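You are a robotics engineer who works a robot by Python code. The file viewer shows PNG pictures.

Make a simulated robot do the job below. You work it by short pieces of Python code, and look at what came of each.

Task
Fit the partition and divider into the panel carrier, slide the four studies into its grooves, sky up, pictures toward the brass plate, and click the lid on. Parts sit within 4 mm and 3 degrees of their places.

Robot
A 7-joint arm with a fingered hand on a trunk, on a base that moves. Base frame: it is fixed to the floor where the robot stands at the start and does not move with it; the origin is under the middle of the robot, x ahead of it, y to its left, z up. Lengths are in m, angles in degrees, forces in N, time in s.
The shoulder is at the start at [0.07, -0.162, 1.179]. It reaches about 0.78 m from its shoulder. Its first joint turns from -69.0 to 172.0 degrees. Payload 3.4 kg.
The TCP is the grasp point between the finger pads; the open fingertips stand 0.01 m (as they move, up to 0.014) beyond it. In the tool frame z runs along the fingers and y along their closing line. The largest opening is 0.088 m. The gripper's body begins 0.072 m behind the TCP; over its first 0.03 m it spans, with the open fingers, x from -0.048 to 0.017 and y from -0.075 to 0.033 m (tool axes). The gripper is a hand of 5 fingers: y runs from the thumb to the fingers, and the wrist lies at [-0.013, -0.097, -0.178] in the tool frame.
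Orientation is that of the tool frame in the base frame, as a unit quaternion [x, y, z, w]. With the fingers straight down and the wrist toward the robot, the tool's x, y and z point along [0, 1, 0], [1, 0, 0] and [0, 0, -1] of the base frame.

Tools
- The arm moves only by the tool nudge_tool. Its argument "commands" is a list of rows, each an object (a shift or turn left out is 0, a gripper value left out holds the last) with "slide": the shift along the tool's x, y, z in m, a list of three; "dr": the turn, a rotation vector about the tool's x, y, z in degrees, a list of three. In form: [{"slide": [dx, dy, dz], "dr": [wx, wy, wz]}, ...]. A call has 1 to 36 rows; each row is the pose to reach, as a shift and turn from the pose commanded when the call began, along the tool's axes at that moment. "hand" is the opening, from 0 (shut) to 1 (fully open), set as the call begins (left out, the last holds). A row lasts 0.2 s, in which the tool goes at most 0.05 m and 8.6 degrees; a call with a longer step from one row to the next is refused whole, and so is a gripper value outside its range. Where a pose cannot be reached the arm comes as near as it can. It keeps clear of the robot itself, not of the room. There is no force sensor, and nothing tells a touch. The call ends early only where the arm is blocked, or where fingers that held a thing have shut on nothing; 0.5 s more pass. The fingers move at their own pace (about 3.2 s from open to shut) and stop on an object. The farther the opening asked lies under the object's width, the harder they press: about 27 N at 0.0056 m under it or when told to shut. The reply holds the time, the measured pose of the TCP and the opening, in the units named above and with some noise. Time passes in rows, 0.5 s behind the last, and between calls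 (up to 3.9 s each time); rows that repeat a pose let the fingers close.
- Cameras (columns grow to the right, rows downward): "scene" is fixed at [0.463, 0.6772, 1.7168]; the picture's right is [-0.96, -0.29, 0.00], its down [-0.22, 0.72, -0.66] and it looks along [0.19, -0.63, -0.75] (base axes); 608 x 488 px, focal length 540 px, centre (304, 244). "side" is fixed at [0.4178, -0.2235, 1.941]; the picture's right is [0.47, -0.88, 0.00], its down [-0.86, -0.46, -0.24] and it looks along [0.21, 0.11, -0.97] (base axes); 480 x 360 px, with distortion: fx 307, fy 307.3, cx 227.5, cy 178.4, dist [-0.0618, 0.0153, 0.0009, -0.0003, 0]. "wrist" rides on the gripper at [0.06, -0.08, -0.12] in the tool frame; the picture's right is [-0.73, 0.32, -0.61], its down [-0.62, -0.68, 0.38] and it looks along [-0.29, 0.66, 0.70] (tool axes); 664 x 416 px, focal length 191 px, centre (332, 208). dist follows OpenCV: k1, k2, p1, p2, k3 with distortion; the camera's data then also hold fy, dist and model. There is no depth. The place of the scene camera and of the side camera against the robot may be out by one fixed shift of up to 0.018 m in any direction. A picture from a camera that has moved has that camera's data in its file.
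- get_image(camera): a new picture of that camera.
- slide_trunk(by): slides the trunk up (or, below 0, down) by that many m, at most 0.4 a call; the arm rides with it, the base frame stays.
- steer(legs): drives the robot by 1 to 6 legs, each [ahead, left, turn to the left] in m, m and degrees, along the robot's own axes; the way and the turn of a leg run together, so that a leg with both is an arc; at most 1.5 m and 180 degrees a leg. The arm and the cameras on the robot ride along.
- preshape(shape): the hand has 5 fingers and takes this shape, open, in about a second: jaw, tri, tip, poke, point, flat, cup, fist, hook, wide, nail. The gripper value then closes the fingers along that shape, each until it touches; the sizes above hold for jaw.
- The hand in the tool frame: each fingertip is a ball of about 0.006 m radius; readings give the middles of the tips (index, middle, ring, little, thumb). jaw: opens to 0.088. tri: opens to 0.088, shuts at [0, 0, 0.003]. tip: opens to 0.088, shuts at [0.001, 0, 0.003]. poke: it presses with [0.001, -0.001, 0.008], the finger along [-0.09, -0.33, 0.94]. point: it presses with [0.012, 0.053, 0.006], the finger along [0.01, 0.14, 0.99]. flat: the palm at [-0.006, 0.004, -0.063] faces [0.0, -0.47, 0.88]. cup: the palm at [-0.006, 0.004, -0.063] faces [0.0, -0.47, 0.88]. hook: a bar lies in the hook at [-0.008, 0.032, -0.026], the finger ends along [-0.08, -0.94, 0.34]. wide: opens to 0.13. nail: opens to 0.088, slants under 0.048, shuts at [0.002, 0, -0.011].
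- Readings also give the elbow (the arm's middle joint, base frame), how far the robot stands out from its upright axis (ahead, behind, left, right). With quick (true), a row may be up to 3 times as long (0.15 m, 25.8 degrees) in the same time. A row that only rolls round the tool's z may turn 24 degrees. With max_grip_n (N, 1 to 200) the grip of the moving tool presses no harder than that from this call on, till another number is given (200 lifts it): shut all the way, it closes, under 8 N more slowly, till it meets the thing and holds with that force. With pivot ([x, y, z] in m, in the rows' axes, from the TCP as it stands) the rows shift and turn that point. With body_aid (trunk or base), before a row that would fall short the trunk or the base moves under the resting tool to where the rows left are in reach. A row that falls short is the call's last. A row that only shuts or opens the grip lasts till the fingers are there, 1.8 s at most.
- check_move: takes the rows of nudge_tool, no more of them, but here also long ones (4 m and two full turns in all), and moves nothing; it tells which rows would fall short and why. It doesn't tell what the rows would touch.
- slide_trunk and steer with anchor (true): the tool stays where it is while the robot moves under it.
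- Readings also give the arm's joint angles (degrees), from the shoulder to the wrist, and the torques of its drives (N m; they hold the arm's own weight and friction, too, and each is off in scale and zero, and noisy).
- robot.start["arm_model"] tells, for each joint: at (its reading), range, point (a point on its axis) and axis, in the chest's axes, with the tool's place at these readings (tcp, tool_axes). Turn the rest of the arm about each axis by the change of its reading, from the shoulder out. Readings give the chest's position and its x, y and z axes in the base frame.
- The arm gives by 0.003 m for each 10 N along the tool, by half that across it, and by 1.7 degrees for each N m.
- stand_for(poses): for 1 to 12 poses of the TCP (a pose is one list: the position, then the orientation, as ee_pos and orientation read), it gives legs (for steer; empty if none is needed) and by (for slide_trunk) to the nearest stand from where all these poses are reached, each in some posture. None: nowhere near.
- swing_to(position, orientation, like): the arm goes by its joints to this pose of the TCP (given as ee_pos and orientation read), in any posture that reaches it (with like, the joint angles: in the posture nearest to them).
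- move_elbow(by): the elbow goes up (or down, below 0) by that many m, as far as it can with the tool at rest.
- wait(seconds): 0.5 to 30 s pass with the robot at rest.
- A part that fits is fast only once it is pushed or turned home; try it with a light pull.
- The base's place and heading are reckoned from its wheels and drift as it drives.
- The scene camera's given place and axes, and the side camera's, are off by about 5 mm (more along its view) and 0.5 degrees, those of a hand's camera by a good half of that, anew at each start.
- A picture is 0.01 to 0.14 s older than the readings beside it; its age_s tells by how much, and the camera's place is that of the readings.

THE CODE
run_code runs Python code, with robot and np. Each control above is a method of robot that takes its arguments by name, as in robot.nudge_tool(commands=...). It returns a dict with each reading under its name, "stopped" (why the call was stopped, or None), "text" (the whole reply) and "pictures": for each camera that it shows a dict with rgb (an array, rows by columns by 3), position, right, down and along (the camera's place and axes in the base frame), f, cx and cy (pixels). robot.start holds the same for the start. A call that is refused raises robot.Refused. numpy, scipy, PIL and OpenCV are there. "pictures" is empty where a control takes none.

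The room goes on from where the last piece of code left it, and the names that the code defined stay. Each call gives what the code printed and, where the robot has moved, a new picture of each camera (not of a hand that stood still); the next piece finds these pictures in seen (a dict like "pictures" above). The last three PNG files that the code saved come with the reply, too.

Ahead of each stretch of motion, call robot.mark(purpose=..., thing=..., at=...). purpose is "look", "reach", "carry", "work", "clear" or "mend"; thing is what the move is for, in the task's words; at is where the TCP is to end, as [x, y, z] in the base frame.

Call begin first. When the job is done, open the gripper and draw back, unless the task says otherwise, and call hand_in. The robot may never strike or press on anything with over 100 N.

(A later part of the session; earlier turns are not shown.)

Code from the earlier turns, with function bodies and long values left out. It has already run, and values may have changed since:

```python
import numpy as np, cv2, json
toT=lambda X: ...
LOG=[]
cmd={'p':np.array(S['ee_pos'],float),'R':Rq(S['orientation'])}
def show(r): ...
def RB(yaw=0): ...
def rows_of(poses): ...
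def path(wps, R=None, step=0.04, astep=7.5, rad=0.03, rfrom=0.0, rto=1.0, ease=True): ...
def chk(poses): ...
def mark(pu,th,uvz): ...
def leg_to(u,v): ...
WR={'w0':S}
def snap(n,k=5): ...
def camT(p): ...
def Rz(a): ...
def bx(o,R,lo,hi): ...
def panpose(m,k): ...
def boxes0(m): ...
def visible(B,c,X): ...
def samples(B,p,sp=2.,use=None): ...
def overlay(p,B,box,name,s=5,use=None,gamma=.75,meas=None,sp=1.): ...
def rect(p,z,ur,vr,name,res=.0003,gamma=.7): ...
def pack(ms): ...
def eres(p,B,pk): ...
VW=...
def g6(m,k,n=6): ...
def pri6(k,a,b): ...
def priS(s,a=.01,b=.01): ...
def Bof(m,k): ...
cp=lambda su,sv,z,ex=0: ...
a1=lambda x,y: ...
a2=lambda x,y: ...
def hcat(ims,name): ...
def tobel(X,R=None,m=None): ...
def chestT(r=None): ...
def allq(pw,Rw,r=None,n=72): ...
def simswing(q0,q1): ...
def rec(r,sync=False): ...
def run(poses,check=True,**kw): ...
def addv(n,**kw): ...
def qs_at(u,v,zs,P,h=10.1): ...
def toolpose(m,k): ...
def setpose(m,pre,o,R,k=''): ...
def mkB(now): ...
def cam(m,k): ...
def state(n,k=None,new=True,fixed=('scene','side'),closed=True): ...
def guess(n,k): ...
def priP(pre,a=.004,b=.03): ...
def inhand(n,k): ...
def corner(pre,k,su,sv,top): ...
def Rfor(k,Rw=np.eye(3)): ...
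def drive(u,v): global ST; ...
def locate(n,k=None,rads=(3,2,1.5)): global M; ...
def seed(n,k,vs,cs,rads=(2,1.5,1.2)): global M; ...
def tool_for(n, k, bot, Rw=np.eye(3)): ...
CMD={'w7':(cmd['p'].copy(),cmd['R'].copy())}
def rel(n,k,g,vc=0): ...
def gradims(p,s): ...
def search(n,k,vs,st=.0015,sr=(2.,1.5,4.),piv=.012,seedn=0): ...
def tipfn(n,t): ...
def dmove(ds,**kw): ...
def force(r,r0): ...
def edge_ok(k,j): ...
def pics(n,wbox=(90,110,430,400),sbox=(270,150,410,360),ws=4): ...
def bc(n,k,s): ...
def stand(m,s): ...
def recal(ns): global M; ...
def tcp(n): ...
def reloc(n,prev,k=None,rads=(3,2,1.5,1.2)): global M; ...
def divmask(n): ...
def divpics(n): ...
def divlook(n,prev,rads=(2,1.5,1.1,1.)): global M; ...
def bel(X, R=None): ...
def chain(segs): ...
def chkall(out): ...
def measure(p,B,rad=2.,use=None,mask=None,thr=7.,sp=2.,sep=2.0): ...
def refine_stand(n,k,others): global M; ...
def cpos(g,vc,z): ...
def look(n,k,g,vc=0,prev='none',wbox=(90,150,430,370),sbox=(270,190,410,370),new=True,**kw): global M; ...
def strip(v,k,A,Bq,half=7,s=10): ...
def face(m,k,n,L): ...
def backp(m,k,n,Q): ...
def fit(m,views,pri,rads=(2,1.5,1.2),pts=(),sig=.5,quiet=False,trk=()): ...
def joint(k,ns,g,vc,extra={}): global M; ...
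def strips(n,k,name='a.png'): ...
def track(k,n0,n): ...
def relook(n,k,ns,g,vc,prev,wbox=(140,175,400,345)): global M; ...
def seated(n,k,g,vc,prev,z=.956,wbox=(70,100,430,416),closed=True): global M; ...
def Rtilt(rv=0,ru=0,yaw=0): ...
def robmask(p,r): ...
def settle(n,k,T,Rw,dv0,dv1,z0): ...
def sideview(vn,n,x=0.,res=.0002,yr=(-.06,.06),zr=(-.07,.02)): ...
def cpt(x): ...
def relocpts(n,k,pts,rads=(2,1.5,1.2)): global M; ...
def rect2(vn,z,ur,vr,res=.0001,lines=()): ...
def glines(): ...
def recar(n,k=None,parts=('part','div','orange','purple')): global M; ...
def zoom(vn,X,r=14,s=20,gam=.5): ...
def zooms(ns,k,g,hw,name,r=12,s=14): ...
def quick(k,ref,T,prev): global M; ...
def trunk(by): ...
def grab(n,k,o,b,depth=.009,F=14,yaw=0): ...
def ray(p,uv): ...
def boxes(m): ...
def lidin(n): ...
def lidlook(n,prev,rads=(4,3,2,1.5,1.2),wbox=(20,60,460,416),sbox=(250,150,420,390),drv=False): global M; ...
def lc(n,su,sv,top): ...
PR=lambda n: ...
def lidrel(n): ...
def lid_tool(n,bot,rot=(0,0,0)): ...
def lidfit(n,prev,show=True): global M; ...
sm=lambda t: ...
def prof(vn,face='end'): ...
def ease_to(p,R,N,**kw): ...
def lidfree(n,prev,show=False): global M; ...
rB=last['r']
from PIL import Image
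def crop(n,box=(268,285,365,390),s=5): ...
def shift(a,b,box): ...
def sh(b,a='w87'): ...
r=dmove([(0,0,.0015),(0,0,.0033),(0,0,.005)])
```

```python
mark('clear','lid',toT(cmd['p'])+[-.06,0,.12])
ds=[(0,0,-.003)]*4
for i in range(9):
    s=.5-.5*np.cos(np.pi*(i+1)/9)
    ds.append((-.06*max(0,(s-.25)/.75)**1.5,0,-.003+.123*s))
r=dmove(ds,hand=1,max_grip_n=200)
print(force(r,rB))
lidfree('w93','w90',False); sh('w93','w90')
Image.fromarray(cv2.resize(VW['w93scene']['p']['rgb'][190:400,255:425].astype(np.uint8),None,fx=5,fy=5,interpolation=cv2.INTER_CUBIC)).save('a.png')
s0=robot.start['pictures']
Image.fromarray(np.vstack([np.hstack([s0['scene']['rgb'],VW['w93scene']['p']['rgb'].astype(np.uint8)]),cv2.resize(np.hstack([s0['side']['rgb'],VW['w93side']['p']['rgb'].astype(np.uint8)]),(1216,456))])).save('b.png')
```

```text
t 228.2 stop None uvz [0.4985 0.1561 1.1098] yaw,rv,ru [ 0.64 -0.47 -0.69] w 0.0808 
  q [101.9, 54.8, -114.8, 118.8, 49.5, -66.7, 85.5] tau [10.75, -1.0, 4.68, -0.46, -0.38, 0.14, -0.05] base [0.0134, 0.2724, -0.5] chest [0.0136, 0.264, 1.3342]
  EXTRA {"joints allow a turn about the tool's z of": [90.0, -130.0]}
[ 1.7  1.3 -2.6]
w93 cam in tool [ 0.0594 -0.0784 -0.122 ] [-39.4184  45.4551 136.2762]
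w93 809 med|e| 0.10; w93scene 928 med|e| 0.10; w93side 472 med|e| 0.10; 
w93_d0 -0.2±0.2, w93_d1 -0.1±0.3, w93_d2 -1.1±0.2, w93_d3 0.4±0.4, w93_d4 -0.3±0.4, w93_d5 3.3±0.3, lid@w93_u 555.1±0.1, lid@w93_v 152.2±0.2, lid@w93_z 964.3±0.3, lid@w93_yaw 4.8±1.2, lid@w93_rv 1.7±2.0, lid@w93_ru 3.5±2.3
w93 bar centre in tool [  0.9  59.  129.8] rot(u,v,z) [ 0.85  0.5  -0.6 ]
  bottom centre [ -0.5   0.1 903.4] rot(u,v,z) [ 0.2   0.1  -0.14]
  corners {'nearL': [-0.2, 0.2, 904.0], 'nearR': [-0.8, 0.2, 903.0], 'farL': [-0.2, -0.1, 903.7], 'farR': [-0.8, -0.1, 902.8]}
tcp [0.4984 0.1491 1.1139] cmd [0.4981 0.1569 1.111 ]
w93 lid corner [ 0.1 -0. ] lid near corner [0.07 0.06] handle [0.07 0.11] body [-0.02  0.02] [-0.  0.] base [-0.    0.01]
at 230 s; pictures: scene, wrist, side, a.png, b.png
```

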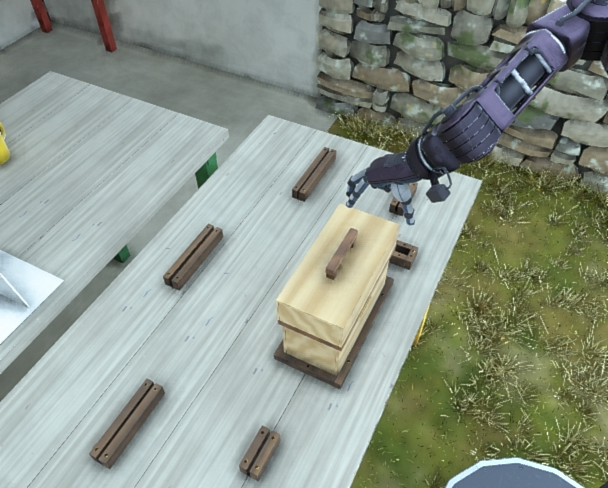

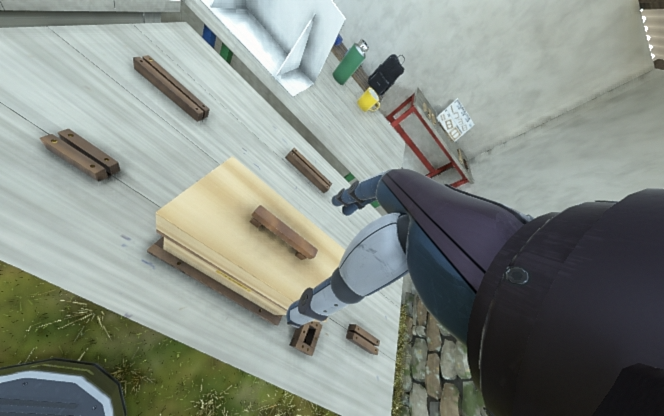

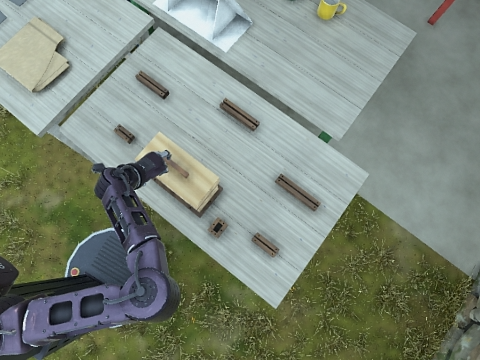

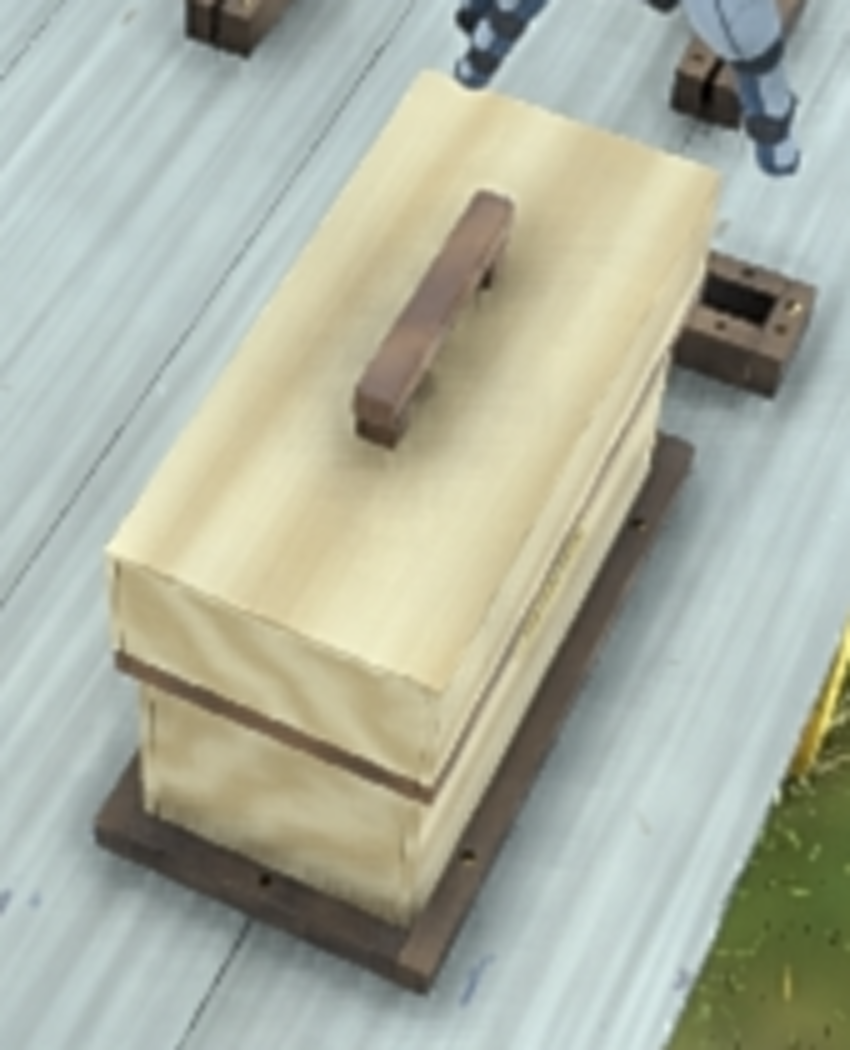

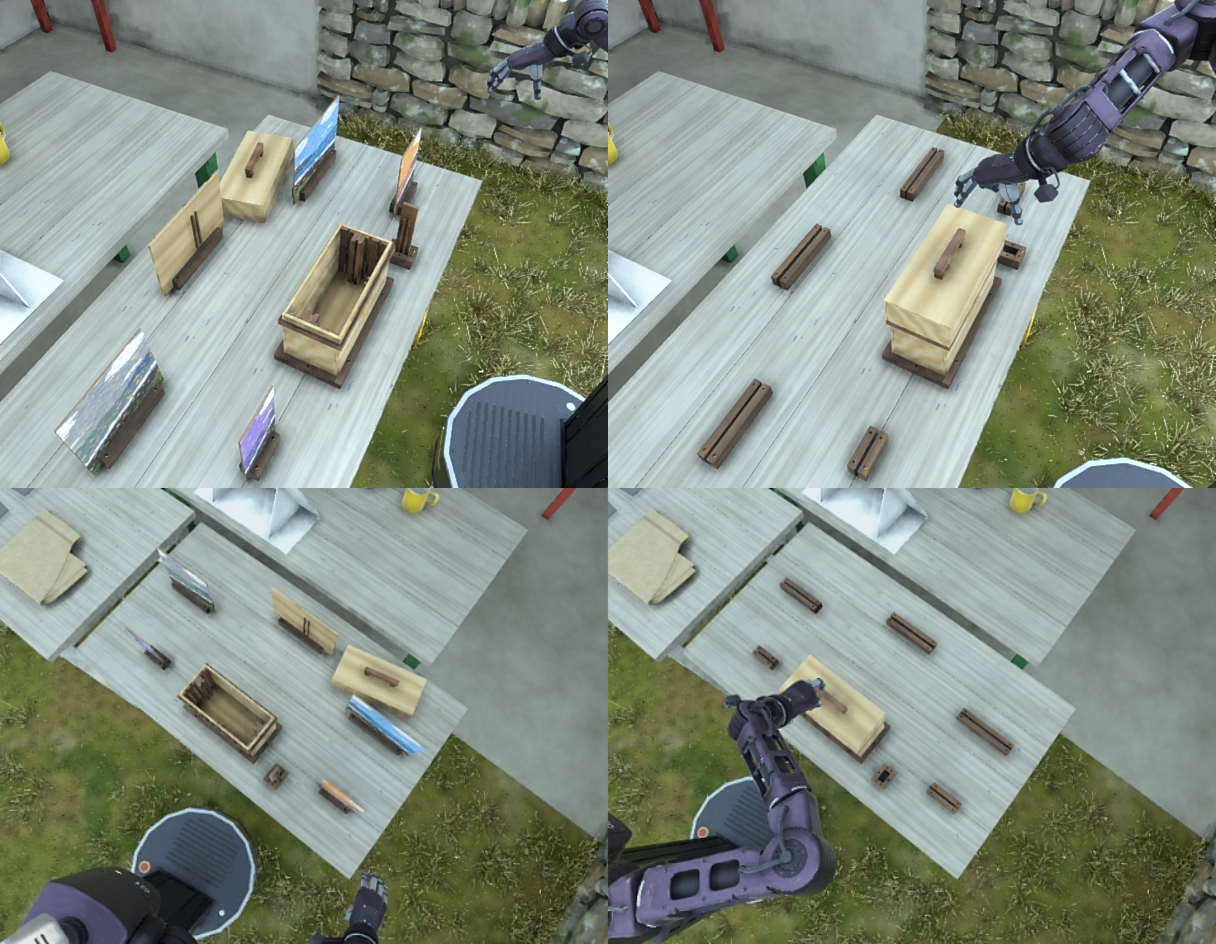

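Request:
hand_in()

```text
Handed in.
```

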